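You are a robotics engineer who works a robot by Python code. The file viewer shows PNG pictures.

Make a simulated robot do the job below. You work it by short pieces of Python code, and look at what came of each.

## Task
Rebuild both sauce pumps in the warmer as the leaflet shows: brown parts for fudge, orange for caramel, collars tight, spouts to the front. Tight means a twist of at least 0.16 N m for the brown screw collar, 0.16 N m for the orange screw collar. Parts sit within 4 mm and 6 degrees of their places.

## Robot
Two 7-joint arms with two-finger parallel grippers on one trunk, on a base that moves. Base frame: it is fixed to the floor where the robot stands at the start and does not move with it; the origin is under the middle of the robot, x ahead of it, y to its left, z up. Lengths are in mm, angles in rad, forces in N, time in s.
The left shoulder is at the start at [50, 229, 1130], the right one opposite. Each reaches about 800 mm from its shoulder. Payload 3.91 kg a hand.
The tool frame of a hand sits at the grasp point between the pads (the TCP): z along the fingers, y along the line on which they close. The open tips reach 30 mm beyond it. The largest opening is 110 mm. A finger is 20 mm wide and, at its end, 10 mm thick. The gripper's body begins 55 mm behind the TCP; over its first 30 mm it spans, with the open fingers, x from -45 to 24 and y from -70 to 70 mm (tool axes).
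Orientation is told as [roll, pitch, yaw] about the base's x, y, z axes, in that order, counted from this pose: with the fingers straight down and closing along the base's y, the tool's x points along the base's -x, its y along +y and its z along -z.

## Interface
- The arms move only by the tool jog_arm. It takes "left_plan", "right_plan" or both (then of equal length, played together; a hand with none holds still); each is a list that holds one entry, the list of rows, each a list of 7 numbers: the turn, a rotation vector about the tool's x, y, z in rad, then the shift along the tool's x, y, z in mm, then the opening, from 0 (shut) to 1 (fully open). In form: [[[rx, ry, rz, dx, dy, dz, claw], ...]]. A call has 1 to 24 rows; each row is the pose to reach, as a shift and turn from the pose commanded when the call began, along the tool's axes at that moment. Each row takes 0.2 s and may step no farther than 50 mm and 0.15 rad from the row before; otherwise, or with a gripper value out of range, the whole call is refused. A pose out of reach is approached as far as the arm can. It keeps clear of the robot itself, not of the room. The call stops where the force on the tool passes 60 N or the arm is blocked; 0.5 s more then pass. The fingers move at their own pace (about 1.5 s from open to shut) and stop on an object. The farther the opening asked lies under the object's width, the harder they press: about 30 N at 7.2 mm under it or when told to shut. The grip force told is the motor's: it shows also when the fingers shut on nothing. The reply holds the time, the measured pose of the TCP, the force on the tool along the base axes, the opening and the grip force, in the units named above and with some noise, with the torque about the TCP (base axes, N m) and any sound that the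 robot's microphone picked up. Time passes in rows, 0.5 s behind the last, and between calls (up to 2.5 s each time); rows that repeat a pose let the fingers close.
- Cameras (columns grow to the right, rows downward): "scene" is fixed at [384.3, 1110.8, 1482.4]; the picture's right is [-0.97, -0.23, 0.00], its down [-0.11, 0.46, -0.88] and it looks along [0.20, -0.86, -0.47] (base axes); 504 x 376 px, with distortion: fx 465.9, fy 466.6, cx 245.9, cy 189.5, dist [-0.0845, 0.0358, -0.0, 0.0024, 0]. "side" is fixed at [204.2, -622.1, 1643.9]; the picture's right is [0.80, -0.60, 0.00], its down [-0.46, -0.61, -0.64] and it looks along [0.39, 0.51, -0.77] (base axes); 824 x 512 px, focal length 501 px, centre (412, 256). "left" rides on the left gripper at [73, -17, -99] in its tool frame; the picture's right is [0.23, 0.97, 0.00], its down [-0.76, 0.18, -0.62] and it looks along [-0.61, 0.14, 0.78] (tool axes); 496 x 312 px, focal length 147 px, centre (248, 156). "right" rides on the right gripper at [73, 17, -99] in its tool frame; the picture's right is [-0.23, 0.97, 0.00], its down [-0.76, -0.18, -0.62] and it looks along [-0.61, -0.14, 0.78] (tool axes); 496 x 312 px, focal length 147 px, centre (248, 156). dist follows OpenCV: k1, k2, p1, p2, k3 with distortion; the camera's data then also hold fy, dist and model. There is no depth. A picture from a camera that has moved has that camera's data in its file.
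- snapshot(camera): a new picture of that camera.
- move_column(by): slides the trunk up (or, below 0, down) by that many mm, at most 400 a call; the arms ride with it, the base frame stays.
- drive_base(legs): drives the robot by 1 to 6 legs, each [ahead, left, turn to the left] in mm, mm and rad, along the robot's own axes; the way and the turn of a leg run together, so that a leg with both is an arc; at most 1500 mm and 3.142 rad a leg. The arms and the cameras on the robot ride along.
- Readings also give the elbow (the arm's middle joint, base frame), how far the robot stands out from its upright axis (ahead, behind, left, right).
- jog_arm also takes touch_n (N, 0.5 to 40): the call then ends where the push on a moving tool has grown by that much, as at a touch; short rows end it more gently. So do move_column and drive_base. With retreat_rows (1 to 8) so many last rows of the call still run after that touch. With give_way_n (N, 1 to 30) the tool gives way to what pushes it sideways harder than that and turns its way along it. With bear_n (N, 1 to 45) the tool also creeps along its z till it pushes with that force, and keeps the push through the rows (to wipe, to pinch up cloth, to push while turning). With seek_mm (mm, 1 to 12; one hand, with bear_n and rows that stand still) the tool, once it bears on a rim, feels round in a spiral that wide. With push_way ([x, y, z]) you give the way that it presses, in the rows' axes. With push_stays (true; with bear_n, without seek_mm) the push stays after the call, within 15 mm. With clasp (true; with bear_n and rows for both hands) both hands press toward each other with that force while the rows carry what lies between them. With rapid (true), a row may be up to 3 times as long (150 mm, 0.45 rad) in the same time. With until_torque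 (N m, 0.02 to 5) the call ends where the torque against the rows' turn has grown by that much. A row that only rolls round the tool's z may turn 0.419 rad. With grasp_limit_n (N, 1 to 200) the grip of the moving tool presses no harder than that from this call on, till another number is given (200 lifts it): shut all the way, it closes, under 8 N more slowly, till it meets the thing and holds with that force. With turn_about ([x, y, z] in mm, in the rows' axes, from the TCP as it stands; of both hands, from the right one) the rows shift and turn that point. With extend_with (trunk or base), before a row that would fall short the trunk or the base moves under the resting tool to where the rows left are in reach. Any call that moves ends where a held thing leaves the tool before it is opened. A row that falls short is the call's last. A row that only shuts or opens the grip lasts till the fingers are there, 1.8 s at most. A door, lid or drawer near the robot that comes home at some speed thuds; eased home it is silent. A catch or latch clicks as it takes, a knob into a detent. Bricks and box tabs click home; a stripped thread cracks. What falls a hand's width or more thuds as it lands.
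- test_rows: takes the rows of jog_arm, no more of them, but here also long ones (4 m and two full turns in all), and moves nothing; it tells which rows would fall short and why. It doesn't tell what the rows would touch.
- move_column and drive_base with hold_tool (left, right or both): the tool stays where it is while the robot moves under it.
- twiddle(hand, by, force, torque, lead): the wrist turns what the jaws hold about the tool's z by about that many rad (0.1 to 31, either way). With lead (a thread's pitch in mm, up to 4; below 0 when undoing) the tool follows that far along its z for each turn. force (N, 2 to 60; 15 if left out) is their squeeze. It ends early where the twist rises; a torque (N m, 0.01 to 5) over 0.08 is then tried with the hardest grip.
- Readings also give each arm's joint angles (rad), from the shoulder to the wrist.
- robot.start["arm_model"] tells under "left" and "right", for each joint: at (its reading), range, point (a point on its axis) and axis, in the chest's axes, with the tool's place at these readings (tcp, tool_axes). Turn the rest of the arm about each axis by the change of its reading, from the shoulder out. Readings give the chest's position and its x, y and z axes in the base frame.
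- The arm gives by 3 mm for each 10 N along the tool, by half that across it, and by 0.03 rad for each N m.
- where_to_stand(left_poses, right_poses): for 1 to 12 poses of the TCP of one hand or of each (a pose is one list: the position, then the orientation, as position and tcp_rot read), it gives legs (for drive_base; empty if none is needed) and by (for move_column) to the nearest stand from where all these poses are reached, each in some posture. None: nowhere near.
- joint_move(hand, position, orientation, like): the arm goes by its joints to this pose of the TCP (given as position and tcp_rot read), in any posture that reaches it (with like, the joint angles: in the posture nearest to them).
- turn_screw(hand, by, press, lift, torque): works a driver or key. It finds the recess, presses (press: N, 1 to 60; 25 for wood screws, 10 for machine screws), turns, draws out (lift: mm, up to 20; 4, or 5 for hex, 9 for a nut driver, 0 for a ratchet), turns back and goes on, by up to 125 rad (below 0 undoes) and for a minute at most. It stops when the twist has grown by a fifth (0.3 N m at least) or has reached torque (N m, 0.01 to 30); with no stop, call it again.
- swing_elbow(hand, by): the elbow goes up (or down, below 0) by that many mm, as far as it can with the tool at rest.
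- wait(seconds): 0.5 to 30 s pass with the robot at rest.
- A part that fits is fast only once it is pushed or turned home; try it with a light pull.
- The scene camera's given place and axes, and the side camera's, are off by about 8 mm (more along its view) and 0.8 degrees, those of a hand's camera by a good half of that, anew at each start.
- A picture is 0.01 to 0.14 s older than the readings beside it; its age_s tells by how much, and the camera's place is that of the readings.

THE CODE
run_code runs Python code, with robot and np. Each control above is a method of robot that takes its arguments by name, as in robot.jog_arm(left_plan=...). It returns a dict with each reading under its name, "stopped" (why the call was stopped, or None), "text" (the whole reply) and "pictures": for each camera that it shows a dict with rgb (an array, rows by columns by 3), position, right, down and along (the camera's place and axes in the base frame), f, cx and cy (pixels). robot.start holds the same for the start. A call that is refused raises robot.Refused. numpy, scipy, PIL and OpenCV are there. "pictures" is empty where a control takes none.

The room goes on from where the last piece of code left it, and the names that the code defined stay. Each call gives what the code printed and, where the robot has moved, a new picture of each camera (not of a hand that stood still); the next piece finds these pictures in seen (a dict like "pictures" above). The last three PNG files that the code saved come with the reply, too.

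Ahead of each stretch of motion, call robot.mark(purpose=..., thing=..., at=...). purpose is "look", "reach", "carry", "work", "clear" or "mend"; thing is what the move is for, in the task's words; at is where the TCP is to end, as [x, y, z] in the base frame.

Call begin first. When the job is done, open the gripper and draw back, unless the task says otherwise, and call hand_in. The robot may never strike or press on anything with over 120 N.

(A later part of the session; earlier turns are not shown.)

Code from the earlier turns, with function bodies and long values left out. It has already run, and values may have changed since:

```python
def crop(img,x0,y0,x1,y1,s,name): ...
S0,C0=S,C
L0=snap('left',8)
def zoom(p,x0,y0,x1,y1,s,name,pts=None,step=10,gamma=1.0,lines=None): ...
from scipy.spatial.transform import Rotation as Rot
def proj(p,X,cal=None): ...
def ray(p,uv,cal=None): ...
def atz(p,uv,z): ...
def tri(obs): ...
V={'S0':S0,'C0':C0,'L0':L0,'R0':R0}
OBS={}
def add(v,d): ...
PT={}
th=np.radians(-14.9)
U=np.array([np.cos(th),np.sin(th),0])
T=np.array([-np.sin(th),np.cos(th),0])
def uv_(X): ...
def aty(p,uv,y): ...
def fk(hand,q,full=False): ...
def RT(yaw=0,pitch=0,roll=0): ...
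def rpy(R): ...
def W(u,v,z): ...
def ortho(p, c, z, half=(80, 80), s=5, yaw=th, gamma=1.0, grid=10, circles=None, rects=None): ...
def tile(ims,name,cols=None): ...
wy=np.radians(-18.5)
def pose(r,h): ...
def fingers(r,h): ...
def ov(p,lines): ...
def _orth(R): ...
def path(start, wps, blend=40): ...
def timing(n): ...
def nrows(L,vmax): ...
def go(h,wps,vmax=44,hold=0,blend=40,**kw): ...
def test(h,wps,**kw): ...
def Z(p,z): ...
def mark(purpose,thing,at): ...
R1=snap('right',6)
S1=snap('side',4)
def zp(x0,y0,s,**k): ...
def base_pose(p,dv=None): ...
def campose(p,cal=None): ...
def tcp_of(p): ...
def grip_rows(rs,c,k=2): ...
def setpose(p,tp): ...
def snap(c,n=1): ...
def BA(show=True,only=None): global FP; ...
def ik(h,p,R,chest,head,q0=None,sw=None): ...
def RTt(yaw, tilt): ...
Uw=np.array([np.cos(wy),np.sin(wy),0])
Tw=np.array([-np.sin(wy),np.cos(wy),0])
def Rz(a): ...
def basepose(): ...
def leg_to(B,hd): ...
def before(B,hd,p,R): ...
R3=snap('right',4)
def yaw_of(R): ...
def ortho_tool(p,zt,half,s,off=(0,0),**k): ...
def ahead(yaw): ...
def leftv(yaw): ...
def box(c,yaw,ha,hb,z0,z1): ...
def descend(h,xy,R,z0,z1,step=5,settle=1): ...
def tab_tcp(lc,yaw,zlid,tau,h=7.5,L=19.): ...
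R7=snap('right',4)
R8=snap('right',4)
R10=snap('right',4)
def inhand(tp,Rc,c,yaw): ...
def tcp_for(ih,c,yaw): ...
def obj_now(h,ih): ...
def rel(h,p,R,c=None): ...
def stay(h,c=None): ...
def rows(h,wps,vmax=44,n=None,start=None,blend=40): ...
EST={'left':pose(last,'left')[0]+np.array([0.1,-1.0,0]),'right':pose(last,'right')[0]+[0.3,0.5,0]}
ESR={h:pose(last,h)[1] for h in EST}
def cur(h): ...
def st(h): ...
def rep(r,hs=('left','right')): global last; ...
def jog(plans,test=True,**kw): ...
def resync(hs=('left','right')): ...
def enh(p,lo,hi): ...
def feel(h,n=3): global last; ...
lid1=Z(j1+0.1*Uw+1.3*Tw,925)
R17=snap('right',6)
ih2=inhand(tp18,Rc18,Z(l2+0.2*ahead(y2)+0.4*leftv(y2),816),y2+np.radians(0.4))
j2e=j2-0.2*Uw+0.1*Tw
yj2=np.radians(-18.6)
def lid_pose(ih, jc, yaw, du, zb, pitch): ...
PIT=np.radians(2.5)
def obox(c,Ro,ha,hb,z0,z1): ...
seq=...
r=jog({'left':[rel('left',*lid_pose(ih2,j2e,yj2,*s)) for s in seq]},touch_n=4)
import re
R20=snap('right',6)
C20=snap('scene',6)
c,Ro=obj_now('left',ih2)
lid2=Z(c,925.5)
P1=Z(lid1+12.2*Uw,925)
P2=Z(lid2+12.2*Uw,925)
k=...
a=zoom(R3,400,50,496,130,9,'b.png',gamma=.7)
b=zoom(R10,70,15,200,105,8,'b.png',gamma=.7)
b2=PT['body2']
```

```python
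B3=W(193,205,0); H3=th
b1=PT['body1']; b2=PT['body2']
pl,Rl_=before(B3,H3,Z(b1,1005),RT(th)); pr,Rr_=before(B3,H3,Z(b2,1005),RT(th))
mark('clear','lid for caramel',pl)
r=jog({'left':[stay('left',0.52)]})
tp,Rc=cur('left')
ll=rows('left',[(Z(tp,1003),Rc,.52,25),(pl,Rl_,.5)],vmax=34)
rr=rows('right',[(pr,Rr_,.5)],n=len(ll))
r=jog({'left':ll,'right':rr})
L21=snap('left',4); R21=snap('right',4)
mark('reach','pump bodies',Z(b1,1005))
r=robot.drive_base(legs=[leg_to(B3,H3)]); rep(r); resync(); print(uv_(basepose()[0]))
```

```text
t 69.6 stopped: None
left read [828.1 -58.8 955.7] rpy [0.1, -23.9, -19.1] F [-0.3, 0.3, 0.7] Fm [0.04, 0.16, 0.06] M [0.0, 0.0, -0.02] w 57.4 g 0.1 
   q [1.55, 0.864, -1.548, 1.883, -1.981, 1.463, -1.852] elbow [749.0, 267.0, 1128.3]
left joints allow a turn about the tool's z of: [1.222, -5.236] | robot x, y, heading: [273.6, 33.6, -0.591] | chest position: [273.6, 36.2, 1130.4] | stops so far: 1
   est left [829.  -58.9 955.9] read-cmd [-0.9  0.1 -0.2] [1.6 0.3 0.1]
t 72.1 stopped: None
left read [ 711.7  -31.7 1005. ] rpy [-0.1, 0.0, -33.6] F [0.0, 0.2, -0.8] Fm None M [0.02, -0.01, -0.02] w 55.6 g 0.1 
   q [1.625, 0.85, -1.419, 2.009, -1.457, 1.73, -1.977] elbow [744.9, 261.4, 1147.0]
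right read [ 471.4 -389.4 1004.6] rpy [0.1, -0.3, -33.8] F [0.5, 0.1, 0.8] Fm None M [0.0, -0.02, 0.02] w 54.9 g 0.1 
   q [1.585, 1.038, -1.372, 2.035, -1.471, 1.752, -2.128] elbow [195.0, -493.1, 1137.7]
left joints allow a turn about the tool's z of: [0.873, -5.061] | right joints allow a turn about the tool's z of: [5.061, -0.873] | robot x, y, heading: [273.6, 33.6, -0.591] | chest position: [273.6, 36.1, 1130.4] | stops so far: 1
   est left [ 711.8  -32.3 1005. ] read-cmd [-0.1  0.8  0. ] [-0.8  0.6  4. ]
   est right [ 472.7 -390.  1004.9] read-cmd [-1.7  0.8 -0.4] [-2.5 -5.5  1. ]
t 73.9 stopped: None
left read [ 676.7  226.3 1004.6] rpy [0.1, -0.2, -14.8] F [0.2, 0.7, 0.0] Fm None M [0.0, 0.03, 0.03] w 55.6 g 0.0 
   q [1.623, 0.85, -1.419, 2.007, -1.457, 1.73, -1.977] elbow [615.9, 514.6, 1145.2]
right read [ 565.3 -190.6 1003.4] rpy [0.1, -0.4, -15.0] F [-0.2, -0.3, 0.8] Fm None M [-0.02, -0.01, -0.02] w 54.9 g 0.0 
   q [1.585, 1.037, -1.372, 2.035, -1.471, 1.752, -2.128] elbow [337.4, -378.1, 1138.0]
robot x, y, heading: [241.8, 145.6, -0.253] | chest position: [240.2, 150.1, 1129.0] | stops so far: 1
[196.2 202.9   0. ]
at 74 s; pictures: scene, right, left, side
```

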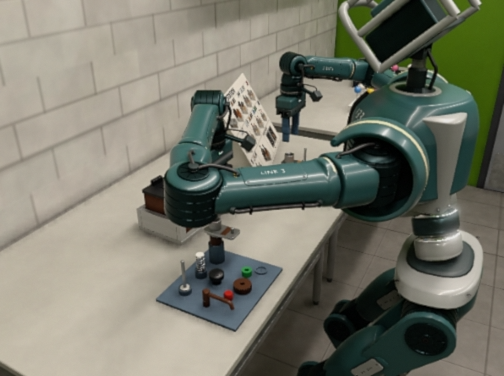

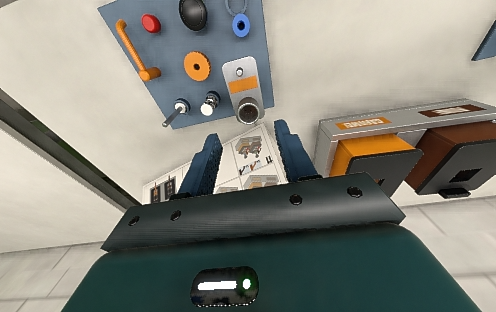

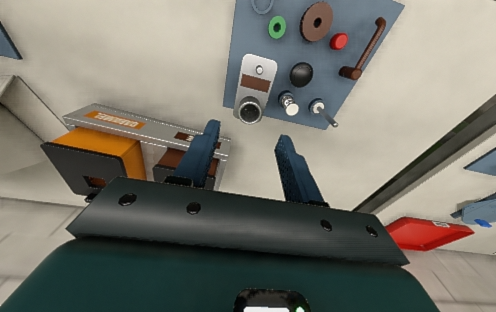

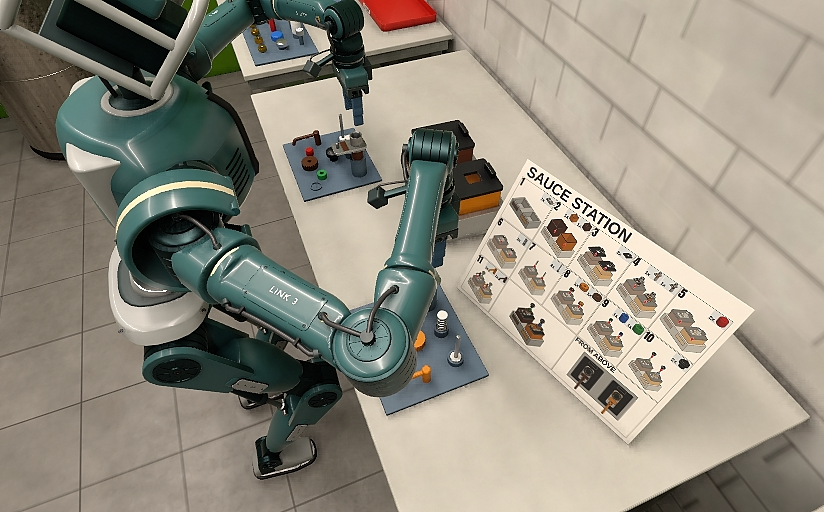

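```python
Mz=Rz(np.radians(19))
EST['left']+=Mz@[0.1,-0.6,0]; ESR['left']=Rot.from_rotvec(Mz@[.0006,-.00045,-.003]).as_matrix()@ESR['left']
EST['right']+=Mz@[1.3,-0.6,0.3]; ESR['right']=Rot.from_rotvec(Mz@[.0019,.0041,-.00075]).as_matrix()@ESR['right']
L22=snap('left',8); R22=snap('right',8); V.update(L22=L22,R22=R22)
from scipy.ndimage import map_coordinates, gaussian_filter1d
def chan(p,w):
    a=np.asarray(p['rgb'],float)
    return a@np.array(w,float)
GRAY=(.33,.34,.33)
def edge_off(p,X,N,span=2.5,pol=0,w=GRAY,sig=0.35,ridge=False):
    img=chan(p,w); t=np.arange(-span-1,span+1.001,0.1)
    Q=X[:,None,:]+t[None,:,None]*N[:,None,:]
    uv=proj(p,Q.reshape(-1,3))-0.5
    I=map_coordinates(img,[uv[:,1],uv[:,0]],order=3,mode='nearest').reshape(len(X),-1)
    g=gaussian_filter1d(I,sig/0.1,axis=1,order=0 if ridge else 1)*(1 if ridge else 10)
    g=np.abs(g) if pol==0 else g*pol
    g=g[:,10:-10]; t=t[10:-10]; k=np.argmax(g,1); ok=(k>0)&(k<len(t)-1)
    return t[k],g[np.arange(len(k)),k]*ok
def fit_circle(p,c,r,angs=((0,360),),pol=0,w=GRAY,span=2.0,fixr=False,yaw=None,ridge=False,it=3,quiet=False,name=''):
    yaw=th if yaw is None else yaw
    a=np.radians(np.concatenate([np.arange(a0,a1,4.) for a0,a1 in angs]))+yaw
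    N=np.c_[np.cos(a),np.sin(a),0*a]; c=np.array(c,float); c0=c.copy()
    for i in range(it):
        d,g=edge_off(p,c+r*N,N,span if i==0 else min(span,1.3),pol,w,ridge=ridge); wt=(g>0.25*np.median(np.abs(g))).astype(float) if not ridge else (g!=0)*1.
        A=N[:,:2] if fixr else np.c_[N[:,:2],np.ones(len(a))]
        w0=wt.copy()
        for j in range(6):
            x=np.linalg.lstsq(A*wt[:,None],d*wt,rcond=None)[0]; e=d-A@x; wt=w0/np.sqrt(1+(e/0.3)**2)
        c[:2]+=x[:2]
        if not fixr: r+=x[2]
    if not quiet: print(name,'centre',np.round(c,2).tolist(),'shift(u,v)',np.round([(c-c0)@ahead(yaw),(c-c0)@leftv(yaw)],2).tolist(),'r',round(r,2),'mad',round(np.median(np.abs(e[w0>0])),2),'n',int(w0.sum()),'/',len(a))
    return c,r
def fit_line(p,c,yaw,a,b,pol=0,w=GRAY,span=2.5,name='',ridge=False,quiet=False):
    # segment a->b in (ahead,left) about c; returns offset at middle along the normal (left of a->b) and angle
    A=np.array(c)+a[0]*ahead(yaw)+a[1]*leftv(yaw); B=np.array(c)+b[0]*ahead(yaw)+b[1]*leftv(yaw); Ln=np.linalg.norm(B-A); D=(B-A)/Ln; n=np.array([-D[1],D[0],0])
    s=np.linspace(-Ln/2,Ln/2,40); d,g=edge_off(p,(A+B)/2+s[:,None]*D,np.tile(n,(40,1)),span,pol,w,ridge=ridge)
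    w0=(g>0.25*np.median(g))*1.; wt=w0.copy(); M=np.c_[np.ones(40),s]
    for j in range(6): x=np.linalg.lstsq(M*wt[:,None],d*wt,rcond=None)[0]; e=d-M@x; wt=w0/np.sqrt(1+(e/0.3)**2)
    mid=(A+B)/2+x[0]*n-c; out=(mid@ahead(yaw),mid@leftv(yaw),np.degrees(x[1]))
    if not quiet: print(name,'mid',np.round(out[:2],2).tolist(),'turn deg',round(out[2],2),'mad',round(np.median(np.abs(e)),2))
    return out
tile([ortho(p,b-20*U,z,(50,30),8,yaw=th,grid=5,circles=[(20,0,14),(20,0,11),(-25,0,3.5)],rects=[(1.5,0,38.5,20)]) for p,b in ((L22,b1),(R22,b2)) for z in (902,924)],'a.png')
zoom(L22,205,0,410,135,8,'b.png',gamma=.8); zoom(R22,95,0,285,135,8,'c.png',gamma=.8)
```

```text
at 74 s; pictures: a.png, b.png, c.png
```

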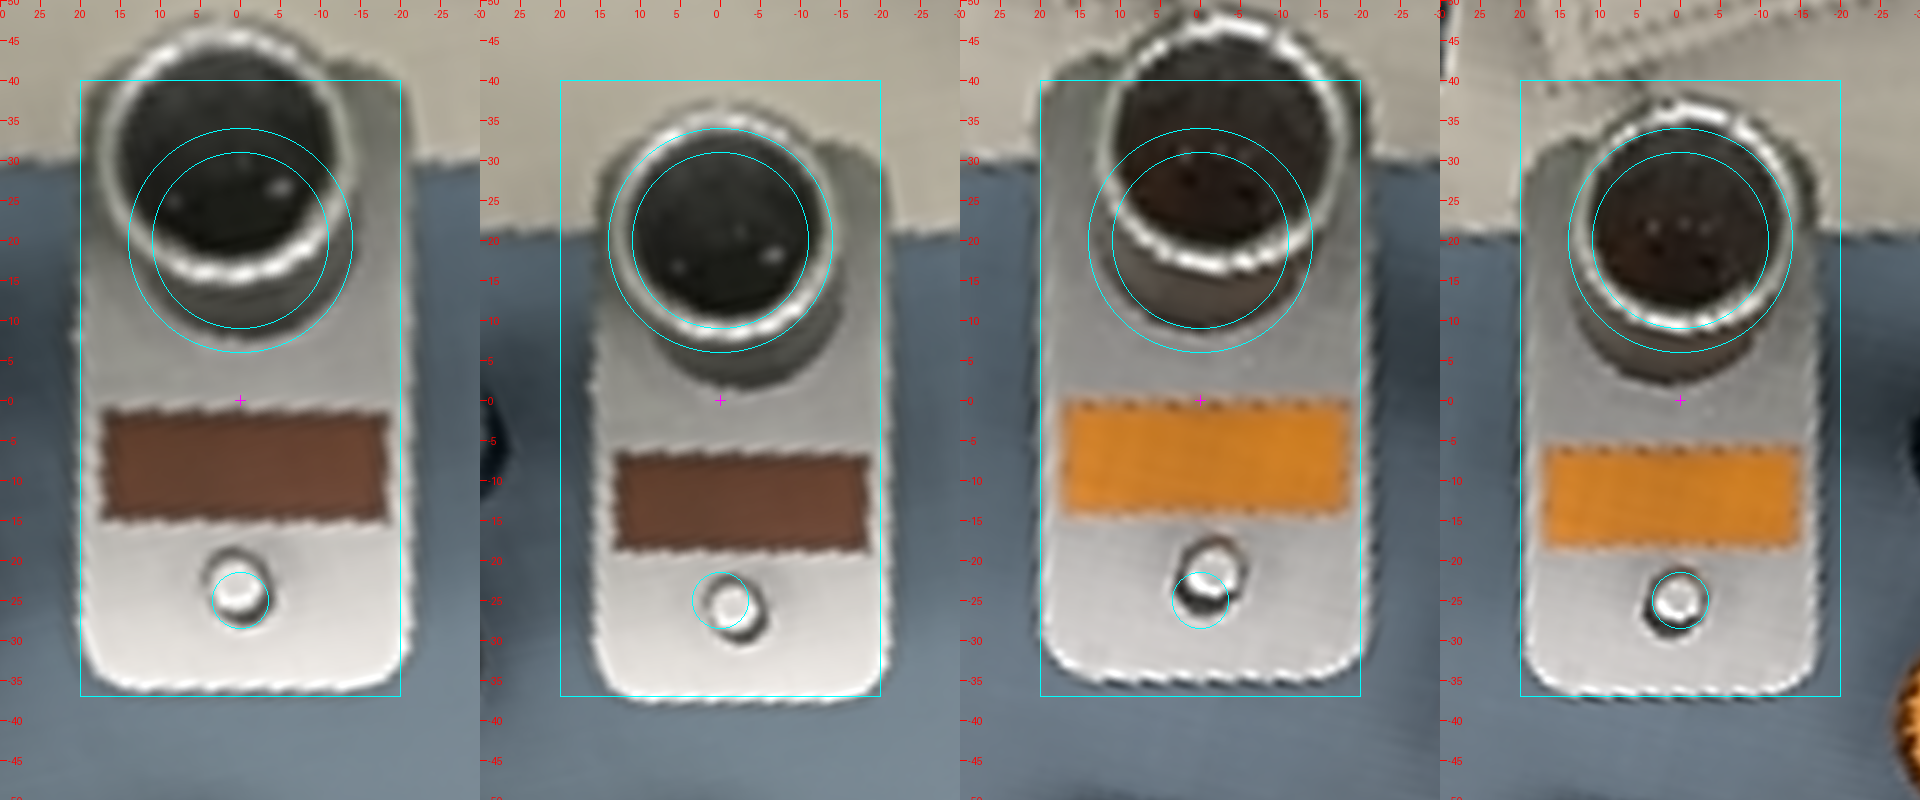

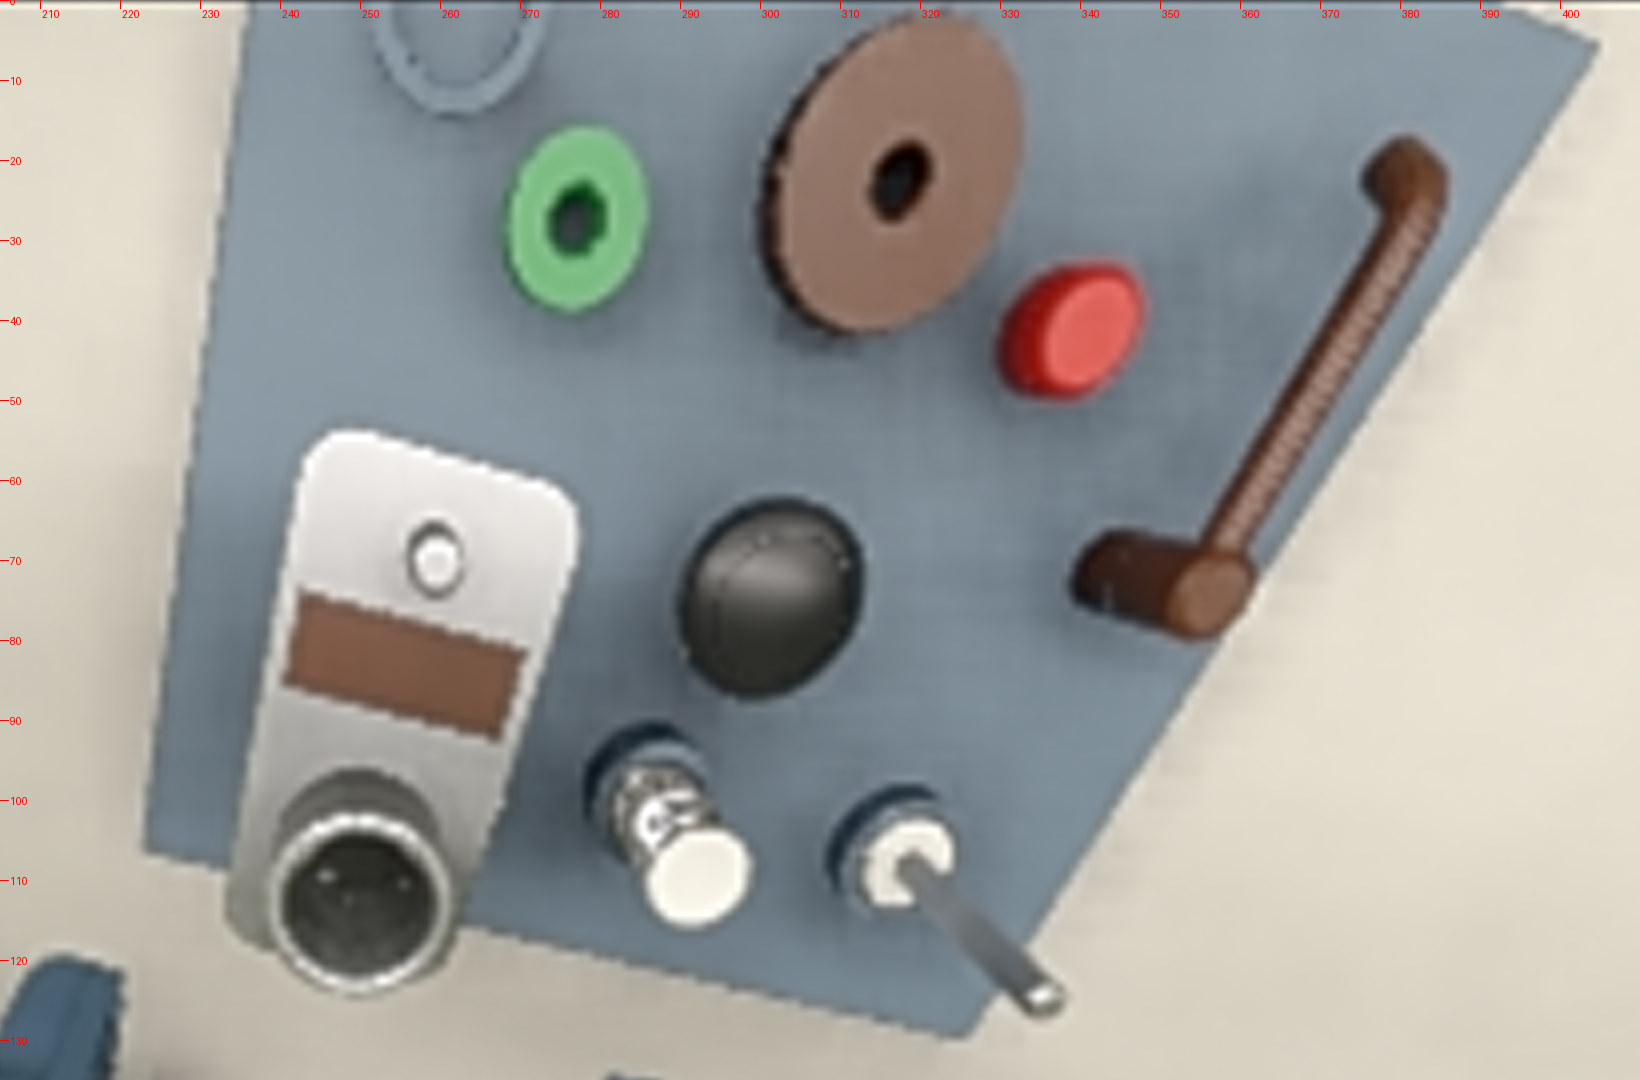

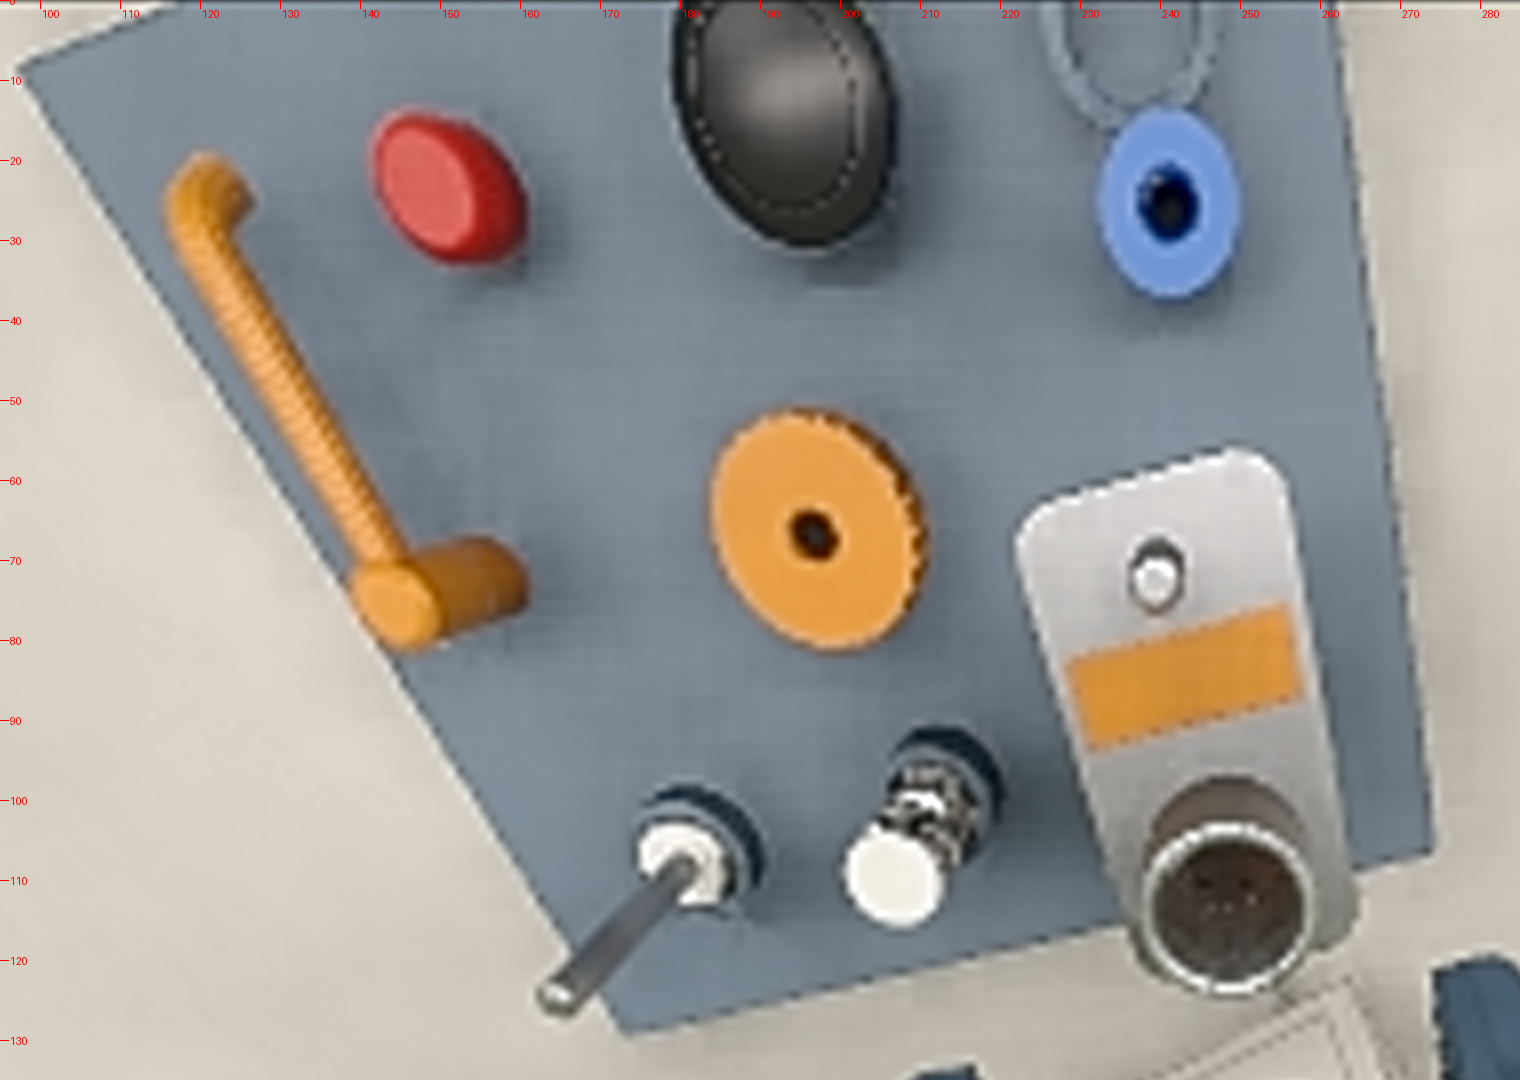

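```python
add('L22',zp(205,0,8,t1FL=(1602,45),t1BL=(965,1040),t1BR=(141,851),green=(577,219),col1=(901,181),red1=(1089,331),sp1=(1208,596),spr1=(698,878),pl1=(1045,997),body1=(360,905),stud1=(436,565)))
add('R22',zp(95,0,8,t2FR=(15,70),t2BR=(625,1037),t2BL=(1435,851),blue=(1168,203),col2=(814,535),red2=(424,184),sp2=(398,606),spr2=(893,878),pl2=(557,997),body2=(1227,909),stud2=(1156,583)))
add('R4',zp(0,0,3.2,t2BL=(467,118,.8)))
V.update(R7=R7,R8=R8,R10=R10,R17=R17,R21=R21)
def auto(v,k,r,pol,w=GRAY,span=2.5,**kw):
    c,rr=fit_circle(V[v],PT[k],r,pol=pol,w=w,span=span,name=v+k,**kw); OBS[k][v]=(*proj(V[v],c)[0],0.4)
for v in('R7','R8','R10','R17'):
    auto(v,'spr2',9.5,-1); auto(v,'col2',4,1,w=(1,0,0))
for v in('R10','R17'): auto(v,'body2',11.3,1)
for v in('R7','R17'): auto(v,'red2',7.5,-1,w=(0,1,0),span=2)
DVS=np.array([.7,.7,.7,2.2,2.2,2.2])
BA(only=['L22','R22'])
```

```text
R7spr2 centre [548.76, -254.49, 869.26] shift(u,v) [0.16, 1.74] r 9.75 mad 0.19 n 90 / 90
R7col2 centre [492.56, -243.46, 826.25] shift(u,v) [-0.71, 1.01] r 4.65 mad 0.18 n 90 / 90
R8spr2 centre [550.86, -255.51, 869.26] shift(u,v) [2.45, 1.29] r 9.79 mad 0.23 n 87 / 90
R8col2 centre [494.74, -244.59, 826.25] shift(u,v) [1.69, 0.48] r 4.56 mad 0.1 n 90 / 90
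R10spr2 centre [549.0, -256.56, 869.26] shift(u,v) [0.92, -0.21] r 9.79 mad 0.2 n 90 / 90
R10col2 centre [493.98, -244.94, 826.25] shift(u,v) [1.05, -0.05] r 5.07 mad 0.11 n 82 / 90
R17spr2 centre [550.16, -256.45, 869.26] shift(u,v) [2.01, 0.2] r 9.81 mad 0.19 n 89 / 90
R17col2 centre [494.35, -244.13, 826.25] shift(u,v) [1.19, 0.82] r 4.73 mad 0.1 n 90 / 90
R10body2 centre [566.32, -188.83, 924.03] shift(u,v) [0.96, -1.06] r 12.17 mad 0.2 n 90 / 90
R17body2 centre [567.83, -188.0, 924.03] shift(u,v) [2.2, 0.13] r 12.31 mad 0.1 n 90 / 90
R7red2 centre [420.01, -267.93, 828.48] shift(u,v) [-0.59, -0.09] r 7.47 mad 0.1 n 85 / 90
R17red2 centre [421.91, -268.32, 828.48] shift(u,v) [1.35, 0.03] r 7.5 mad 0.1 n 90 / 90
scene [ 2.1  3.7  1.3 14.  -8.6 11.7]
side [ 1.6 -1.3 -9.4 -6.9 -2.4 -1.5]
left [-0.7 -1.3  4.6 -0.4 -0.7 -4.7]
right [ 1.1 -0.6 -0.9 -7.   1.2 -1.3]
finger [26.2  9.2 55.5]
{'L0': [0.8, -0.5, 0.5, 1.0, -1.4, -1.2], 'R0': [0.2, -0.2, 0.6, -1.1, -1.5, 0.1], 'R1': [0.2, 0.3, 0.2, 1.9, 0.8, 1.1], 'R2': [0.4, 0.3, -0.4, 0.7, -0.8, 0.0], 'R4': [0.9, -0.4, 0.1, -1.1, -0.4, -0.7], 'L4': [-0.3, -0.4, 0.0, -1.3, 0.3, -0.2], 'L22': [-0.7, 0.4, -0.2, -0.2, 0.9, 1.4], 'R22': [-1.1, 0.4, -0.3, 0.5, -0.2, -0.0], 'R7': [0.7, -0.5, -0.0, -0.5, -0.4, -2.1], 'R8': [-0.5, 0.3, -0.1, 0.1, 0.4, 0.9], 'R10': [-0.1, 0.2, -0.1, 0.5, 0.3, -0.5], 'R17': [-0.5, 0.0, -0.2, -0.4, 0.6, 0.6]}
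t1FL [573.7 446.6 808. ] S0:0.1 C0:0.2 L0:0.3 L22:0.1
t1BL [766.1 395.  807.9] S0:0.2 C0:0.3 L0:0.3 L4:0.1 L22:0.3
t1BR [707.7 173.4 808. ] S0:0.2 L0:0.2 R1:0.3 L22:0.1
green [592.2 268.4 823. ] S0:0.0 C0:0.1 L0:0.1 L22:0.1
col1 [588.9 323.1 826.1] S0:0.2 C0:0.0 L0:0.2 L22:0.1
red1 [610.3 361.9 828.3] S0:0.1 C0:0.1 L0:0.1 L22:0.1
pl1 [710.2 358.5 893.2] S0:0.2 C0:0.2 L0:0.3 L4:0.2 L22:0.2
body1 [675.4 227.6 924.4] S0:0.1 C0:0.3 L0:0.1 L22:0.2
sp1 [650.4 389.4 847.9] S0:0.2 C0:0.0 L22:0.1
stud1 [631.4 239.3 912. ] S0:0.1 L0:0.5 L22:0.2
blue [ 483.8 -156.   830.5] S0:0.2 C0:0.1 R0:0.1 R1:0.1 R2:0.3 R22:0.0
col2 [ 493.6 -244.7  826. ] S0:0.2 C0:0.1 R0:0.0 R1:0.2 R2:0.2 R22:0.0 R7:0.2 R8:0.1 R10:0.2 R17:0.2
spr2 [ 548.9 -256.2  869.5] S0:0.2 R0:0.1 R1:0.2 R4:0.2 R22:0.0 R7:0.1 R8:0.1 R10:0.1 R17:0.2
pl2 [ 532.1 -318.9  893.1] S0:0.1 C0:0.1 R0:0.1 R1:0.1 R22:0.0
sp2 [ 465.2 -316.8  847.9] S0:0.2 C0:0.4 R0:0.2 R1:0.1 R22:0.3
body2 [ 566.3 -188.3  924.4] S0:0.1 C0:0.2 R0:0.2 R22:0.2 R10:0.0 R17:0.2
t2BR [ 563.2 -378.8  808. ] S0:0.1 R0:0.1 R1:0.5 R4:0.1 R22:0.1
spr1 [693.9 295.3 869.2] C0:0.1 L0:0.1 L22:0.2
red2 [ 421.1 -268.6  828.2] C0:0.1 R0:0.5 R1:0.1 S0:0.4 R22:0.2 R7:0.1 R17:0.0
t2FR [ 370.9 -328.2  808.1] C0:0.4 R0:0.4 R1:0.1 S0:0.1 R22:0.2
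stud2 [ 522.2 -176.8  913.4] R1:0.5 S0:0.1 R22:0.5
t2BL [ 621.1 -157.3  808. ] R22:0.1 R4:0.4
cost 41.65033449952493 505
at 74 s; pictures: none, as the robot has not moved
```

```python
for h,v in(('left','L22'),('right','R22')): EST[h],ESR[h]=tcp_of(V[v])
ALPHA=0.15
b1,_=fit_circle(L22,PT['body1'],12,pol=1,name='b1'); b2,_=fit_circle(R22,PT['body2'],12,pol=1,name='b2')
for p,b in((L22,b1),(R22,b2)):
    fit_line(p,Z(b,902),th,(-48,20),(-5,20),pol=-1,name='L'); fit_line(p,Z(b,902),th,(-48,-20),(-5,-20),pol=1,name='R')
mark('reach','pump bodies',Z(b1,932))
ll=rows('left',[(Z(b1,932),RT(th),.42)],vmax=20); rr=rows('right',[(Z(b2,932),RT(th),.42)],n=len(ll))
r=jog({'left':ll+[ll[-1]],'right':rr+[rr[-1]]})
L23=snap('left',6); R23=snap('right',6)
c1,_=fit_circle(L23,b1,12,pol=1,name='b1'); c2,_=fit_circle(R23,b2,12,pol=1,name='b2')
tile([ortho(p,b-20*U,z,(50,30),8,yaw=th,grid=5,circles=[(20,0,14),(20,0,12),(-25.5,0,3.5)],rects=[(1.5,0,38.5,20)]) for p,b in ((L23,b1),(R23,b2)) for z in (902,924.4)],'a.png')
```

```text
b1 centre [675.36, 227.5, 924.44] shift(u,v) [0.01, -0.09] r 12.03 mad 0.1 n 89 / 90
b2 centre [566.53, -188.46, 924.36] shift(u,v) [0.27, -0.08] r 12.12 mad 0.1 n 89 / 90
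L mid [-26.5, 20.65] turn deg 0.24 mad 0.1
R mid [-26.5, -20.71] turn deg 0.08 mad 0.12
L mid [-26.5, 20.57] turn deg 0.27 mad 0.14
R mid [-26.5, -20.57] turn deg -0.17 mad 0.12
t 75.8 stopped: None
left read [676.3 230.9 932.5] rpy [0.1, -0.2, -14.8] F [-0.4, 0.0, 1.1] Fm None M [-0.01, 0.03, 0.0] w 46.4 g 0.0 
   q [1.484, 0.871, -1.494, 2.035, -1.618, 1.606, -1.986] elbow [607.1, 523.7, 1110.7]
right read [ 565.3 -187.6  933.5] rpy [0.1, -0.1, -14.9] F [-0.1, -0.2, 0.0] Fm None M [0.01, -0.02, -0.01] w 46.8 g 0.1 
   q [1.442, 1.047, -1.44, 2.054, -1.621, 1.614, -2.131] elbow [332.2, -375.4, 1110.1]
left joints allow a turn about the tool's z of: [0.873, -4.887] | right joints allow a turn about the tool's z of: [5.061, -0.873] | robot x, y, heading: [241.6, 146.0, -0.253] | chest position: [240.1, 150.3, 1129.0] | stops so far: 1
   est left [675.5 227.8 932. ] read-cmd [0.9 3.4 0.5] [ 1.2 -3.4  1.1]
   est right [ 566.4 -188.4  932.1] read-cmd [-1.2  0.9  1.5] [ 0.7 -1.2  0.1]
b1 centre [674.92, 226.31, 924.44] shift(u,v) [-0.13, -1.27] r 12.19 mad 0.18 n 88 / 90
b2 centre [566.15, -188.13, 924.36] shift(u,v) [-0.45, 0.22] r 12.28 mad 0.15 n 84 / 90
at 76 s; pictures: scene, right, left, side, a.png
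```

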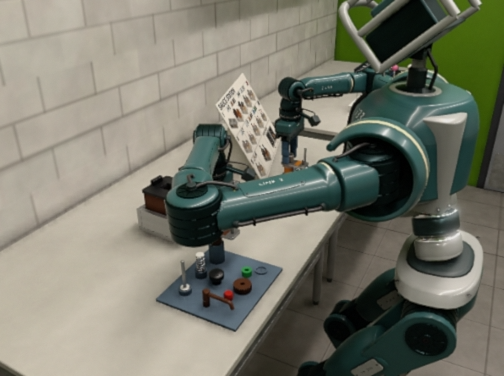

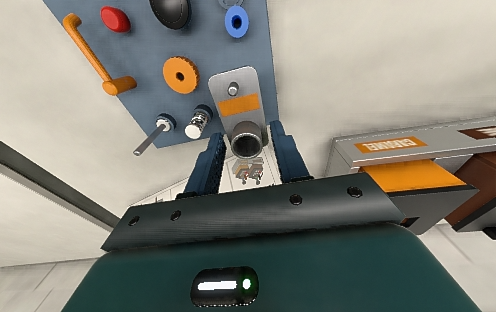

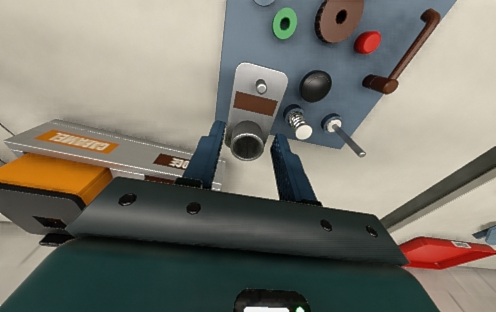

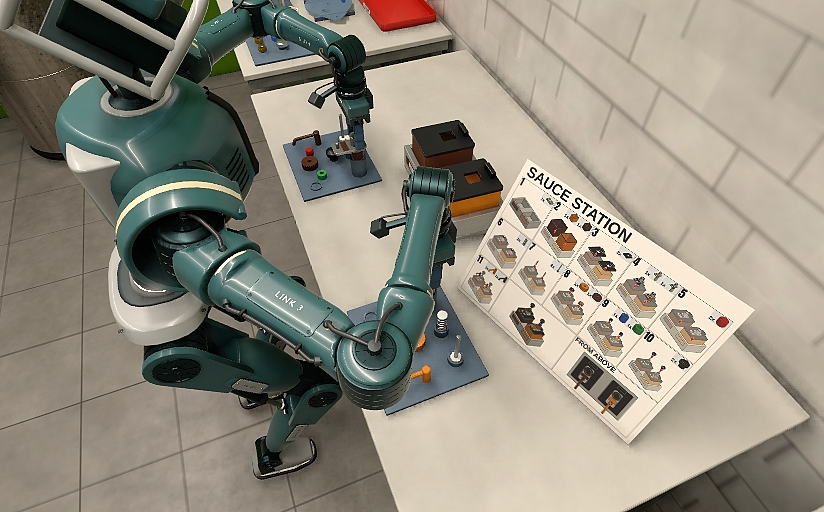

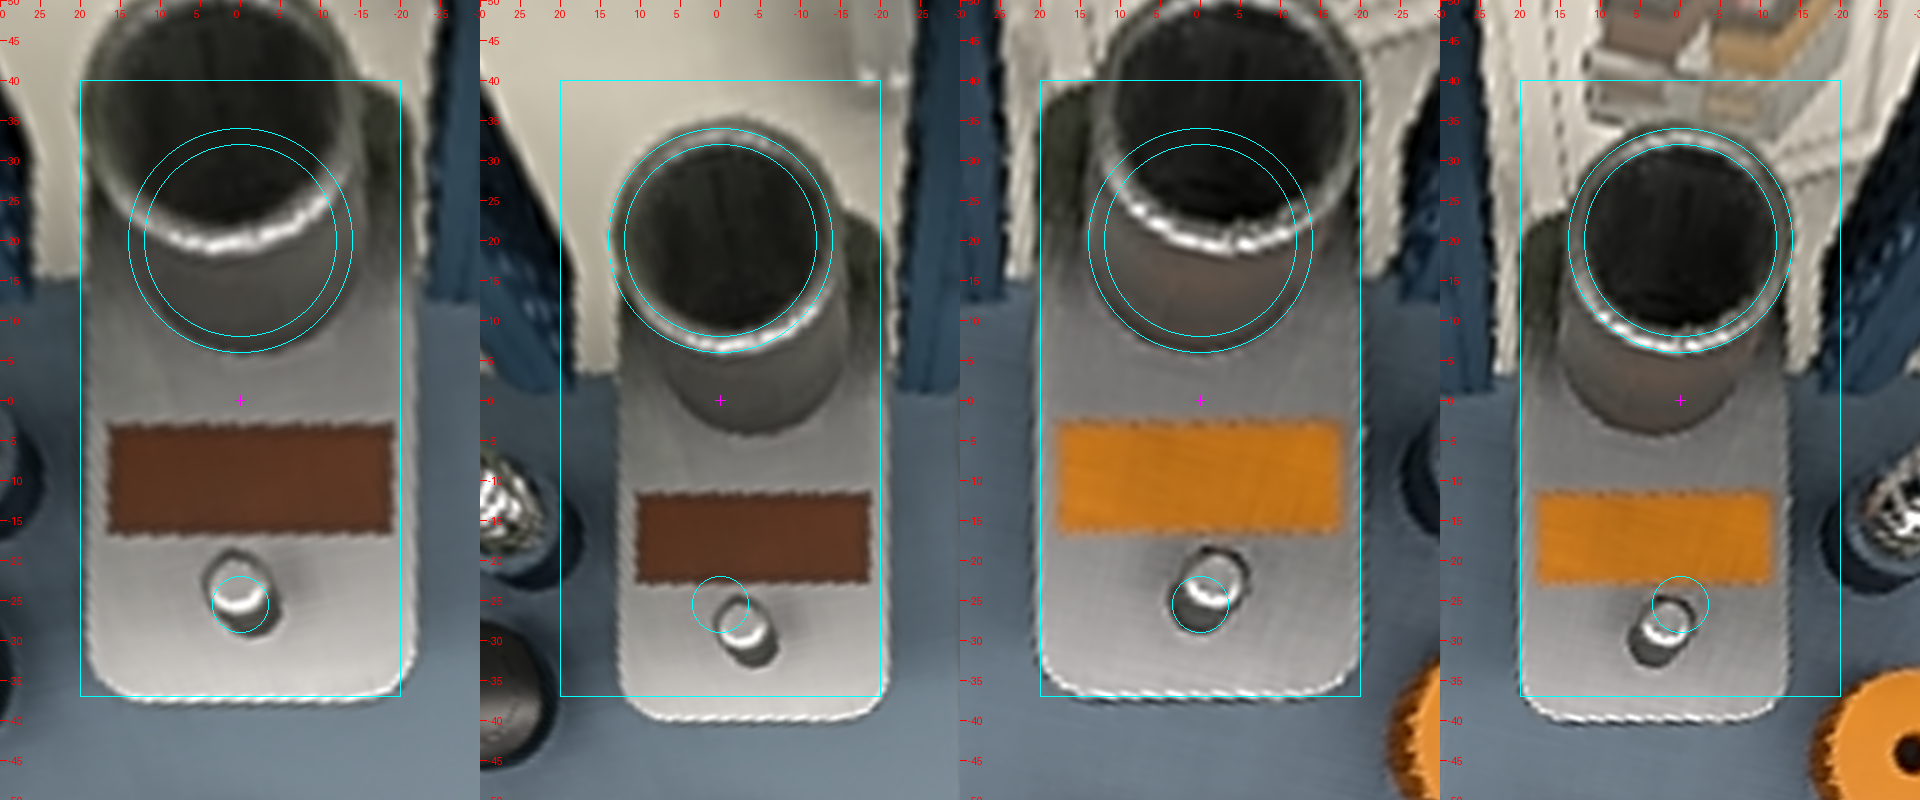

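```python
EST['left']+=b1-c1; EST['right']+=b2-c2
pl=rel('left',Z(b1,932)+0.2*T,RT(th)); pr=rel('right',Z(b2,932),RT(th)); pr[3:6]=[0,0,0]; pr[:3]=[0,0,0]
print(pl)
r=jog({'left':[pl,pl[:6]+[0.15]],'right':[pr,pr[:6]+[0.15]]})
L24=snap('left',6); R24=snap('right',6)
IH={}
for h,p,b in(('left',L24,b1),('right',R24,b2)):
    c,_=fit_circle(p,b,12.2,pol=1,name=h)
    a=fit_line(p,Z(c,902),th,(-48,20.5),(-15,20.5),pol=-1,name='L'); bb=fit_line(p,Z(c,902),th,(-48,-20.5),(-15,-20.5),pol=1,name='R')
    f=fit_line(p,Z(c,902),th,(-36.5,-16),(-36.5,16),name='stripe'); f2=fit_line(p,Z(c,902),th,(-22.5,-16),(-22.5,16),name='stripe')
    tp,Rc=cur(h); print('in tool',Rc.T@(c-tp))
    IH[h]=(tp,Rc,c,a,bb,f,f2)
tile([ortho(p,b-20*U,z,(50,30),8,yaw=th,grid=5,circles=[(20,0,14),(20,0,12),(-25.5,0,3.5)],rects=[(1.5,0,38.5,20)]) for p,b in ((L24,b1),(R24,b2)) for z in (902,924.4)],'a.png')
```

```text
[0.00020015794026475358, 0.00029989446652733986, 0.00010570574052593393, 0.1287471553504779, -1.4239724305401211, 0.04967639449673078, 0.42]
t 76.7 stopped: None
left read [675.7 227.5 933.3] rpy [0.1, -0.1, -15.0] F [-0.3, 0.3, 1.0] Fm None M [-0.01, 0.0, 0.02] w 28.7 g 30.2 
   q [1.485, 0.867, -1.492, 2.037, -1.616, 1.607, -1.981] elbow [609.6, 518.7, 1113.0]
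right read [ 565.3 -187.6  933.6] rpy [0.1, -0.1, -14.9] F [-0.1, -0.6, -0.2] Fm None M [-0.06, -0.01, -0.01] w 28.4 g 29.7 
   q [1.442, 1.047, -1.44, 2.054, -1.621, 1.614, -2.131] elbow [332.2, -375.4, 1110.1]
left joints allow a turn about the tool's z of: [0.873, -4.887] | right joints allow a turn about the tool's z of: [5.061, -0.873] | robot x, y, heading: [241.6, 146.0, -0.253] | chest position: [240.1, 150.3, 1129.0] | stops so far: 1
   est left [675.4 227.7 932. ] read-cmd [ 0.3 -0.2  1.3] [ 1.7 -1.5 -0.9]
   est right [ 566.8 -188.7  932.1] read-cmd [-1.5  1.1  1.5] [ 0.6 -1.1  0. ]
left centre [674.96, 227.76, 924.44] shift(u,v) [-0.46, 0.14] r 12.15 mad 0.11 n 85 / 90
L mid [-31.5, 20.39] turn deg 0.12 mad 0.07
R mid [-31.5, -20.44] turn deg 0.32 mad 0.08
stripe mid [-36.17, 0.0] turn deg 0.06 mad 0.12
stripe mid [-22.46, -0.0] turn deg 0.15 mad 0.11
in tool [ 0.5 -0.1  7.6]
right centre [566.39, -188.54, 924.36] shift(u,v) [-0.12, -0.11] r 12.31 mad 0.19 n 82 / 90
L mid [-31.5, 20.49] turn deg 0.2 mad 0.08
R mid [-31.5, -20.24] turn deg -0.17 mad 0.1
stripe mid [-36.17, 0.0] turn deg 0.42 mad 0.45
stripe mid [-21.94, 0.0] turn deg 0.76 mad 0.18
in tool [0.4 0.  7.8]
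at 77 s; pictures: scene, right, left, side, a.png
```

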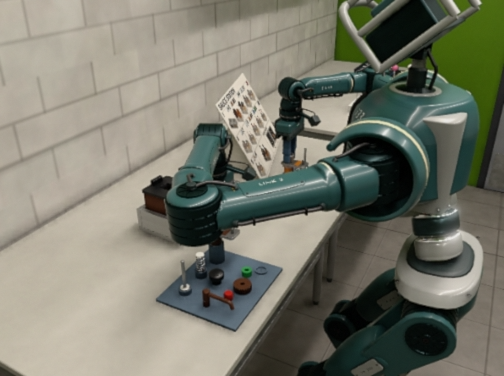

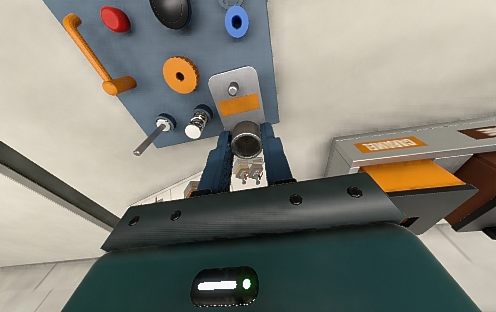

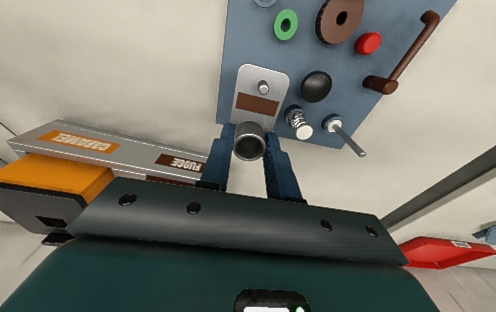

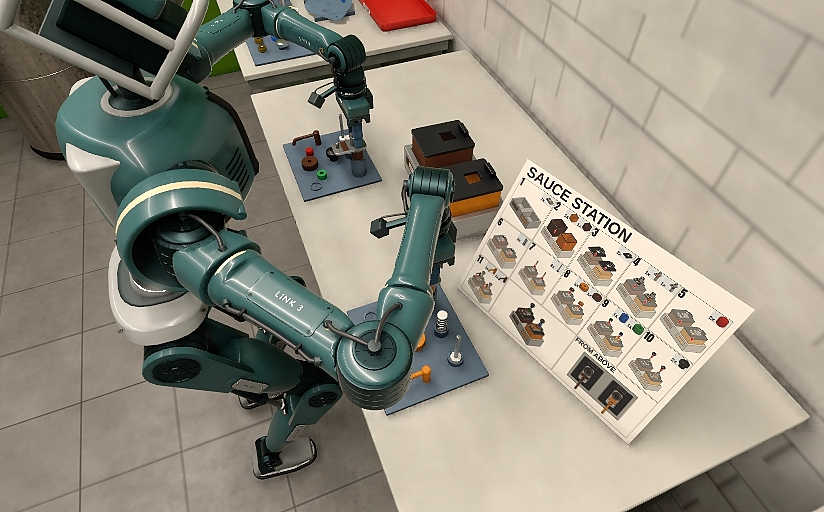

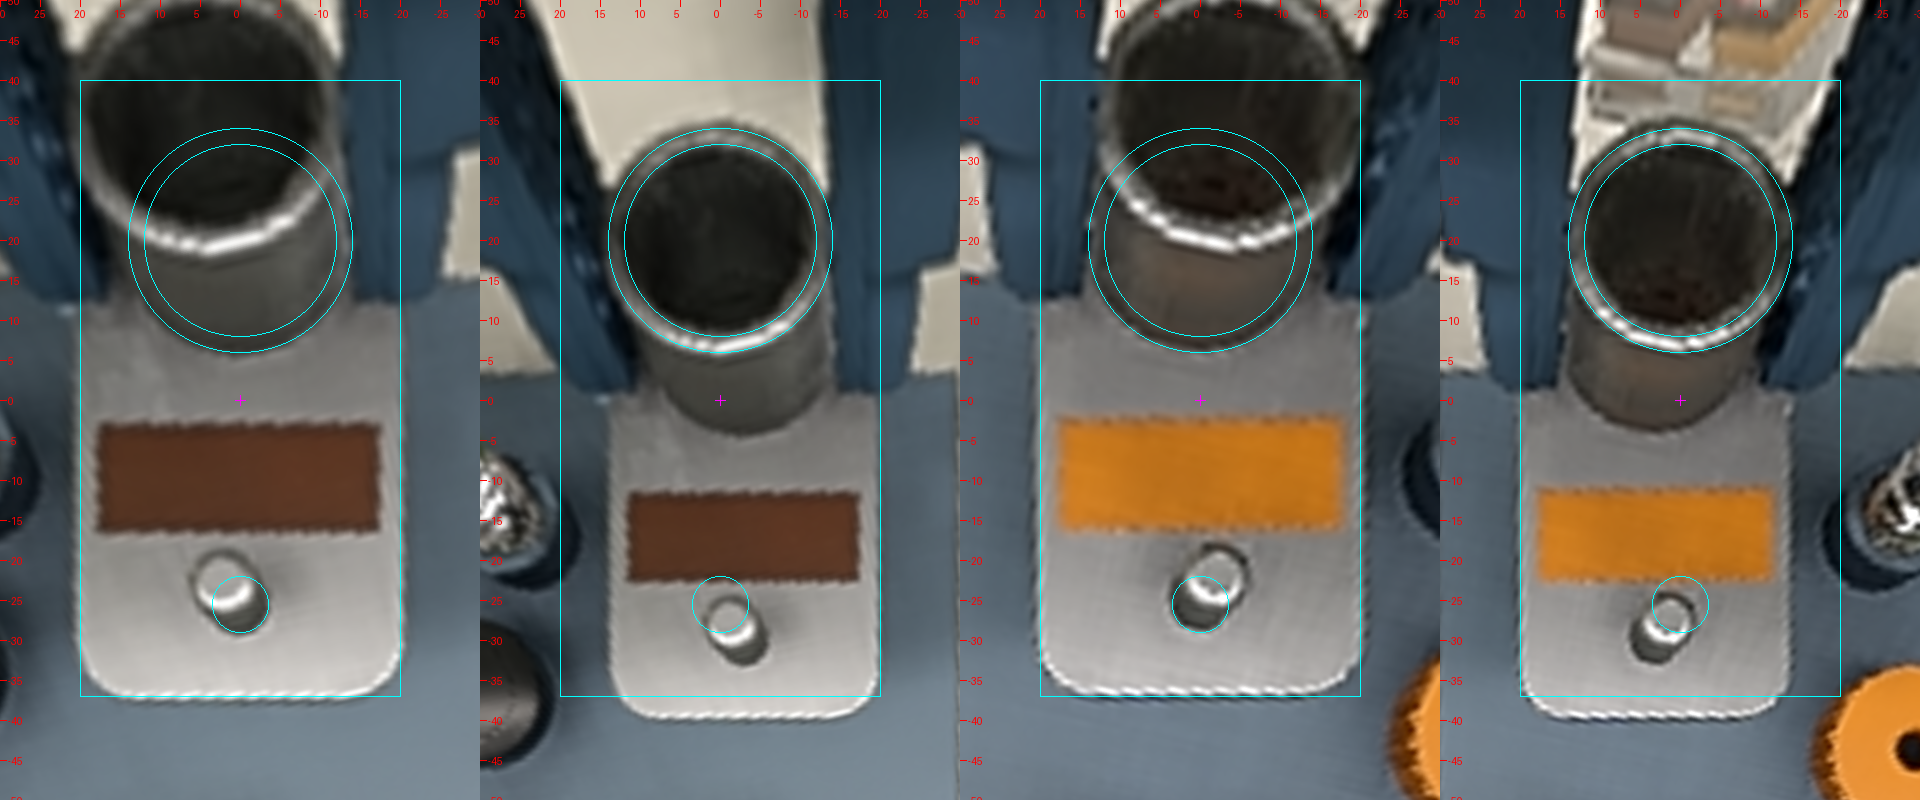

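```python
ihb={h:inhand(IH[h][0],IH[h][1],IH[h][2],th+np.radians(0.15)) for h in IH}
pl,Rl_=tcp_for(ihb['left'],Z(P1,925+116.4+14),wy)
pr,Rr_=tcp_for(ihb['right'],W(690,95,1058),wy)
mark('carry','brown pump body',Z(pl,960))
tl_,Rcl=cur('left'); tr_,Rcr=cur('right')
ll=rows('left',[(Z(tl_,1075),Rcl,.15,55),(Z(pl,1080),Rl_,.15,12),(pl,Rl_,.15)],vmax=30)
rr=rows('right',[(Z(tr_,1070),Rcr,.15,55),(pr,Rr_,.15)],n=len(ll))
r=jog({'left':ll+[ll[-1]],'right':rr+[rr[-1]]})
L25=snap('left',6); R25=snap('right',6)
def lidfit(p,P,z=925,edges='FLR',yaw=wy,rng=(-60,-30)):
    o={}
    if 'F' in edges: o['F']=fit_line(p,Z(P,z),yaw,(-74.2,-42),(-74.2,42),pol=0,name='front')
    if 'L' in edges: o['L']=fit_line(p,Z(P,z),yaw,(rng[0],52),(rng[1],52),pol=1,name='left')
    if 'R' in edges: o['R']=fit_line(p,Z(P,z),yaw,(rng[0],-52),(rng[1],-52),pol=-1,name='right')
    return o
tile([ortho(p,P-12.2*Uw,925,(75,62),5,yaw=wy,gamma=.6,grid=5,rects=[(0,0,62,52),(12.2,0,16.5,16.5)]) for p,P in((L25,P1),(L25,P2),(R25,P2))],'a.png')
```

```text
t 80.3 stopped: None
left read [ 846.2   94.9 1061.8] rpy [0.1, 0.1, -18.7] F [-0.3, 0.2, -1.7] Fm None M [0.02, 0.0, 0.01] w 28.4 g 30.1 
   q [1.778, 0.162, -1.552, 0.794, -1.461, 1.752, -2.571] elbow [645.2, 311.3, 1196.2]
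right read [ 689.4  -83.3 1065.8] rpy [0.1, -0.3, -18.4] F [-0.1, 0.7, -1.5] Fm None M [-0.02, -0.02, -0.04] w 28.4 g 30.4 
   q [1.784, 0.489, -1.48, 1.499, -1.396, 1.766, -2.037] elbow [466.0, -279.1, 1191.6]
left joints allow a turn about the tool's z of: [0.349, -5.585] | right joints allow a turn about the tool's z of: [5.411, -0.873] | robot x, y, heading: [241.6, 146.0, -0.253] | chest position: [240.1, 149.4, 1131.3] | stops so far: 1
   est left [ 846.4   94.5 1062.8] read-cmd [-0.2  0.4 -1.2] [ 2.5  1.3 -0.5]
   est right [ 691.3  -85.4 1065.8] read-cmd [-2.2  2.5  0. ] [ 0.2 -5.2  4.5]
at 80 s; pictures: scene, right, left, side, a.png
```

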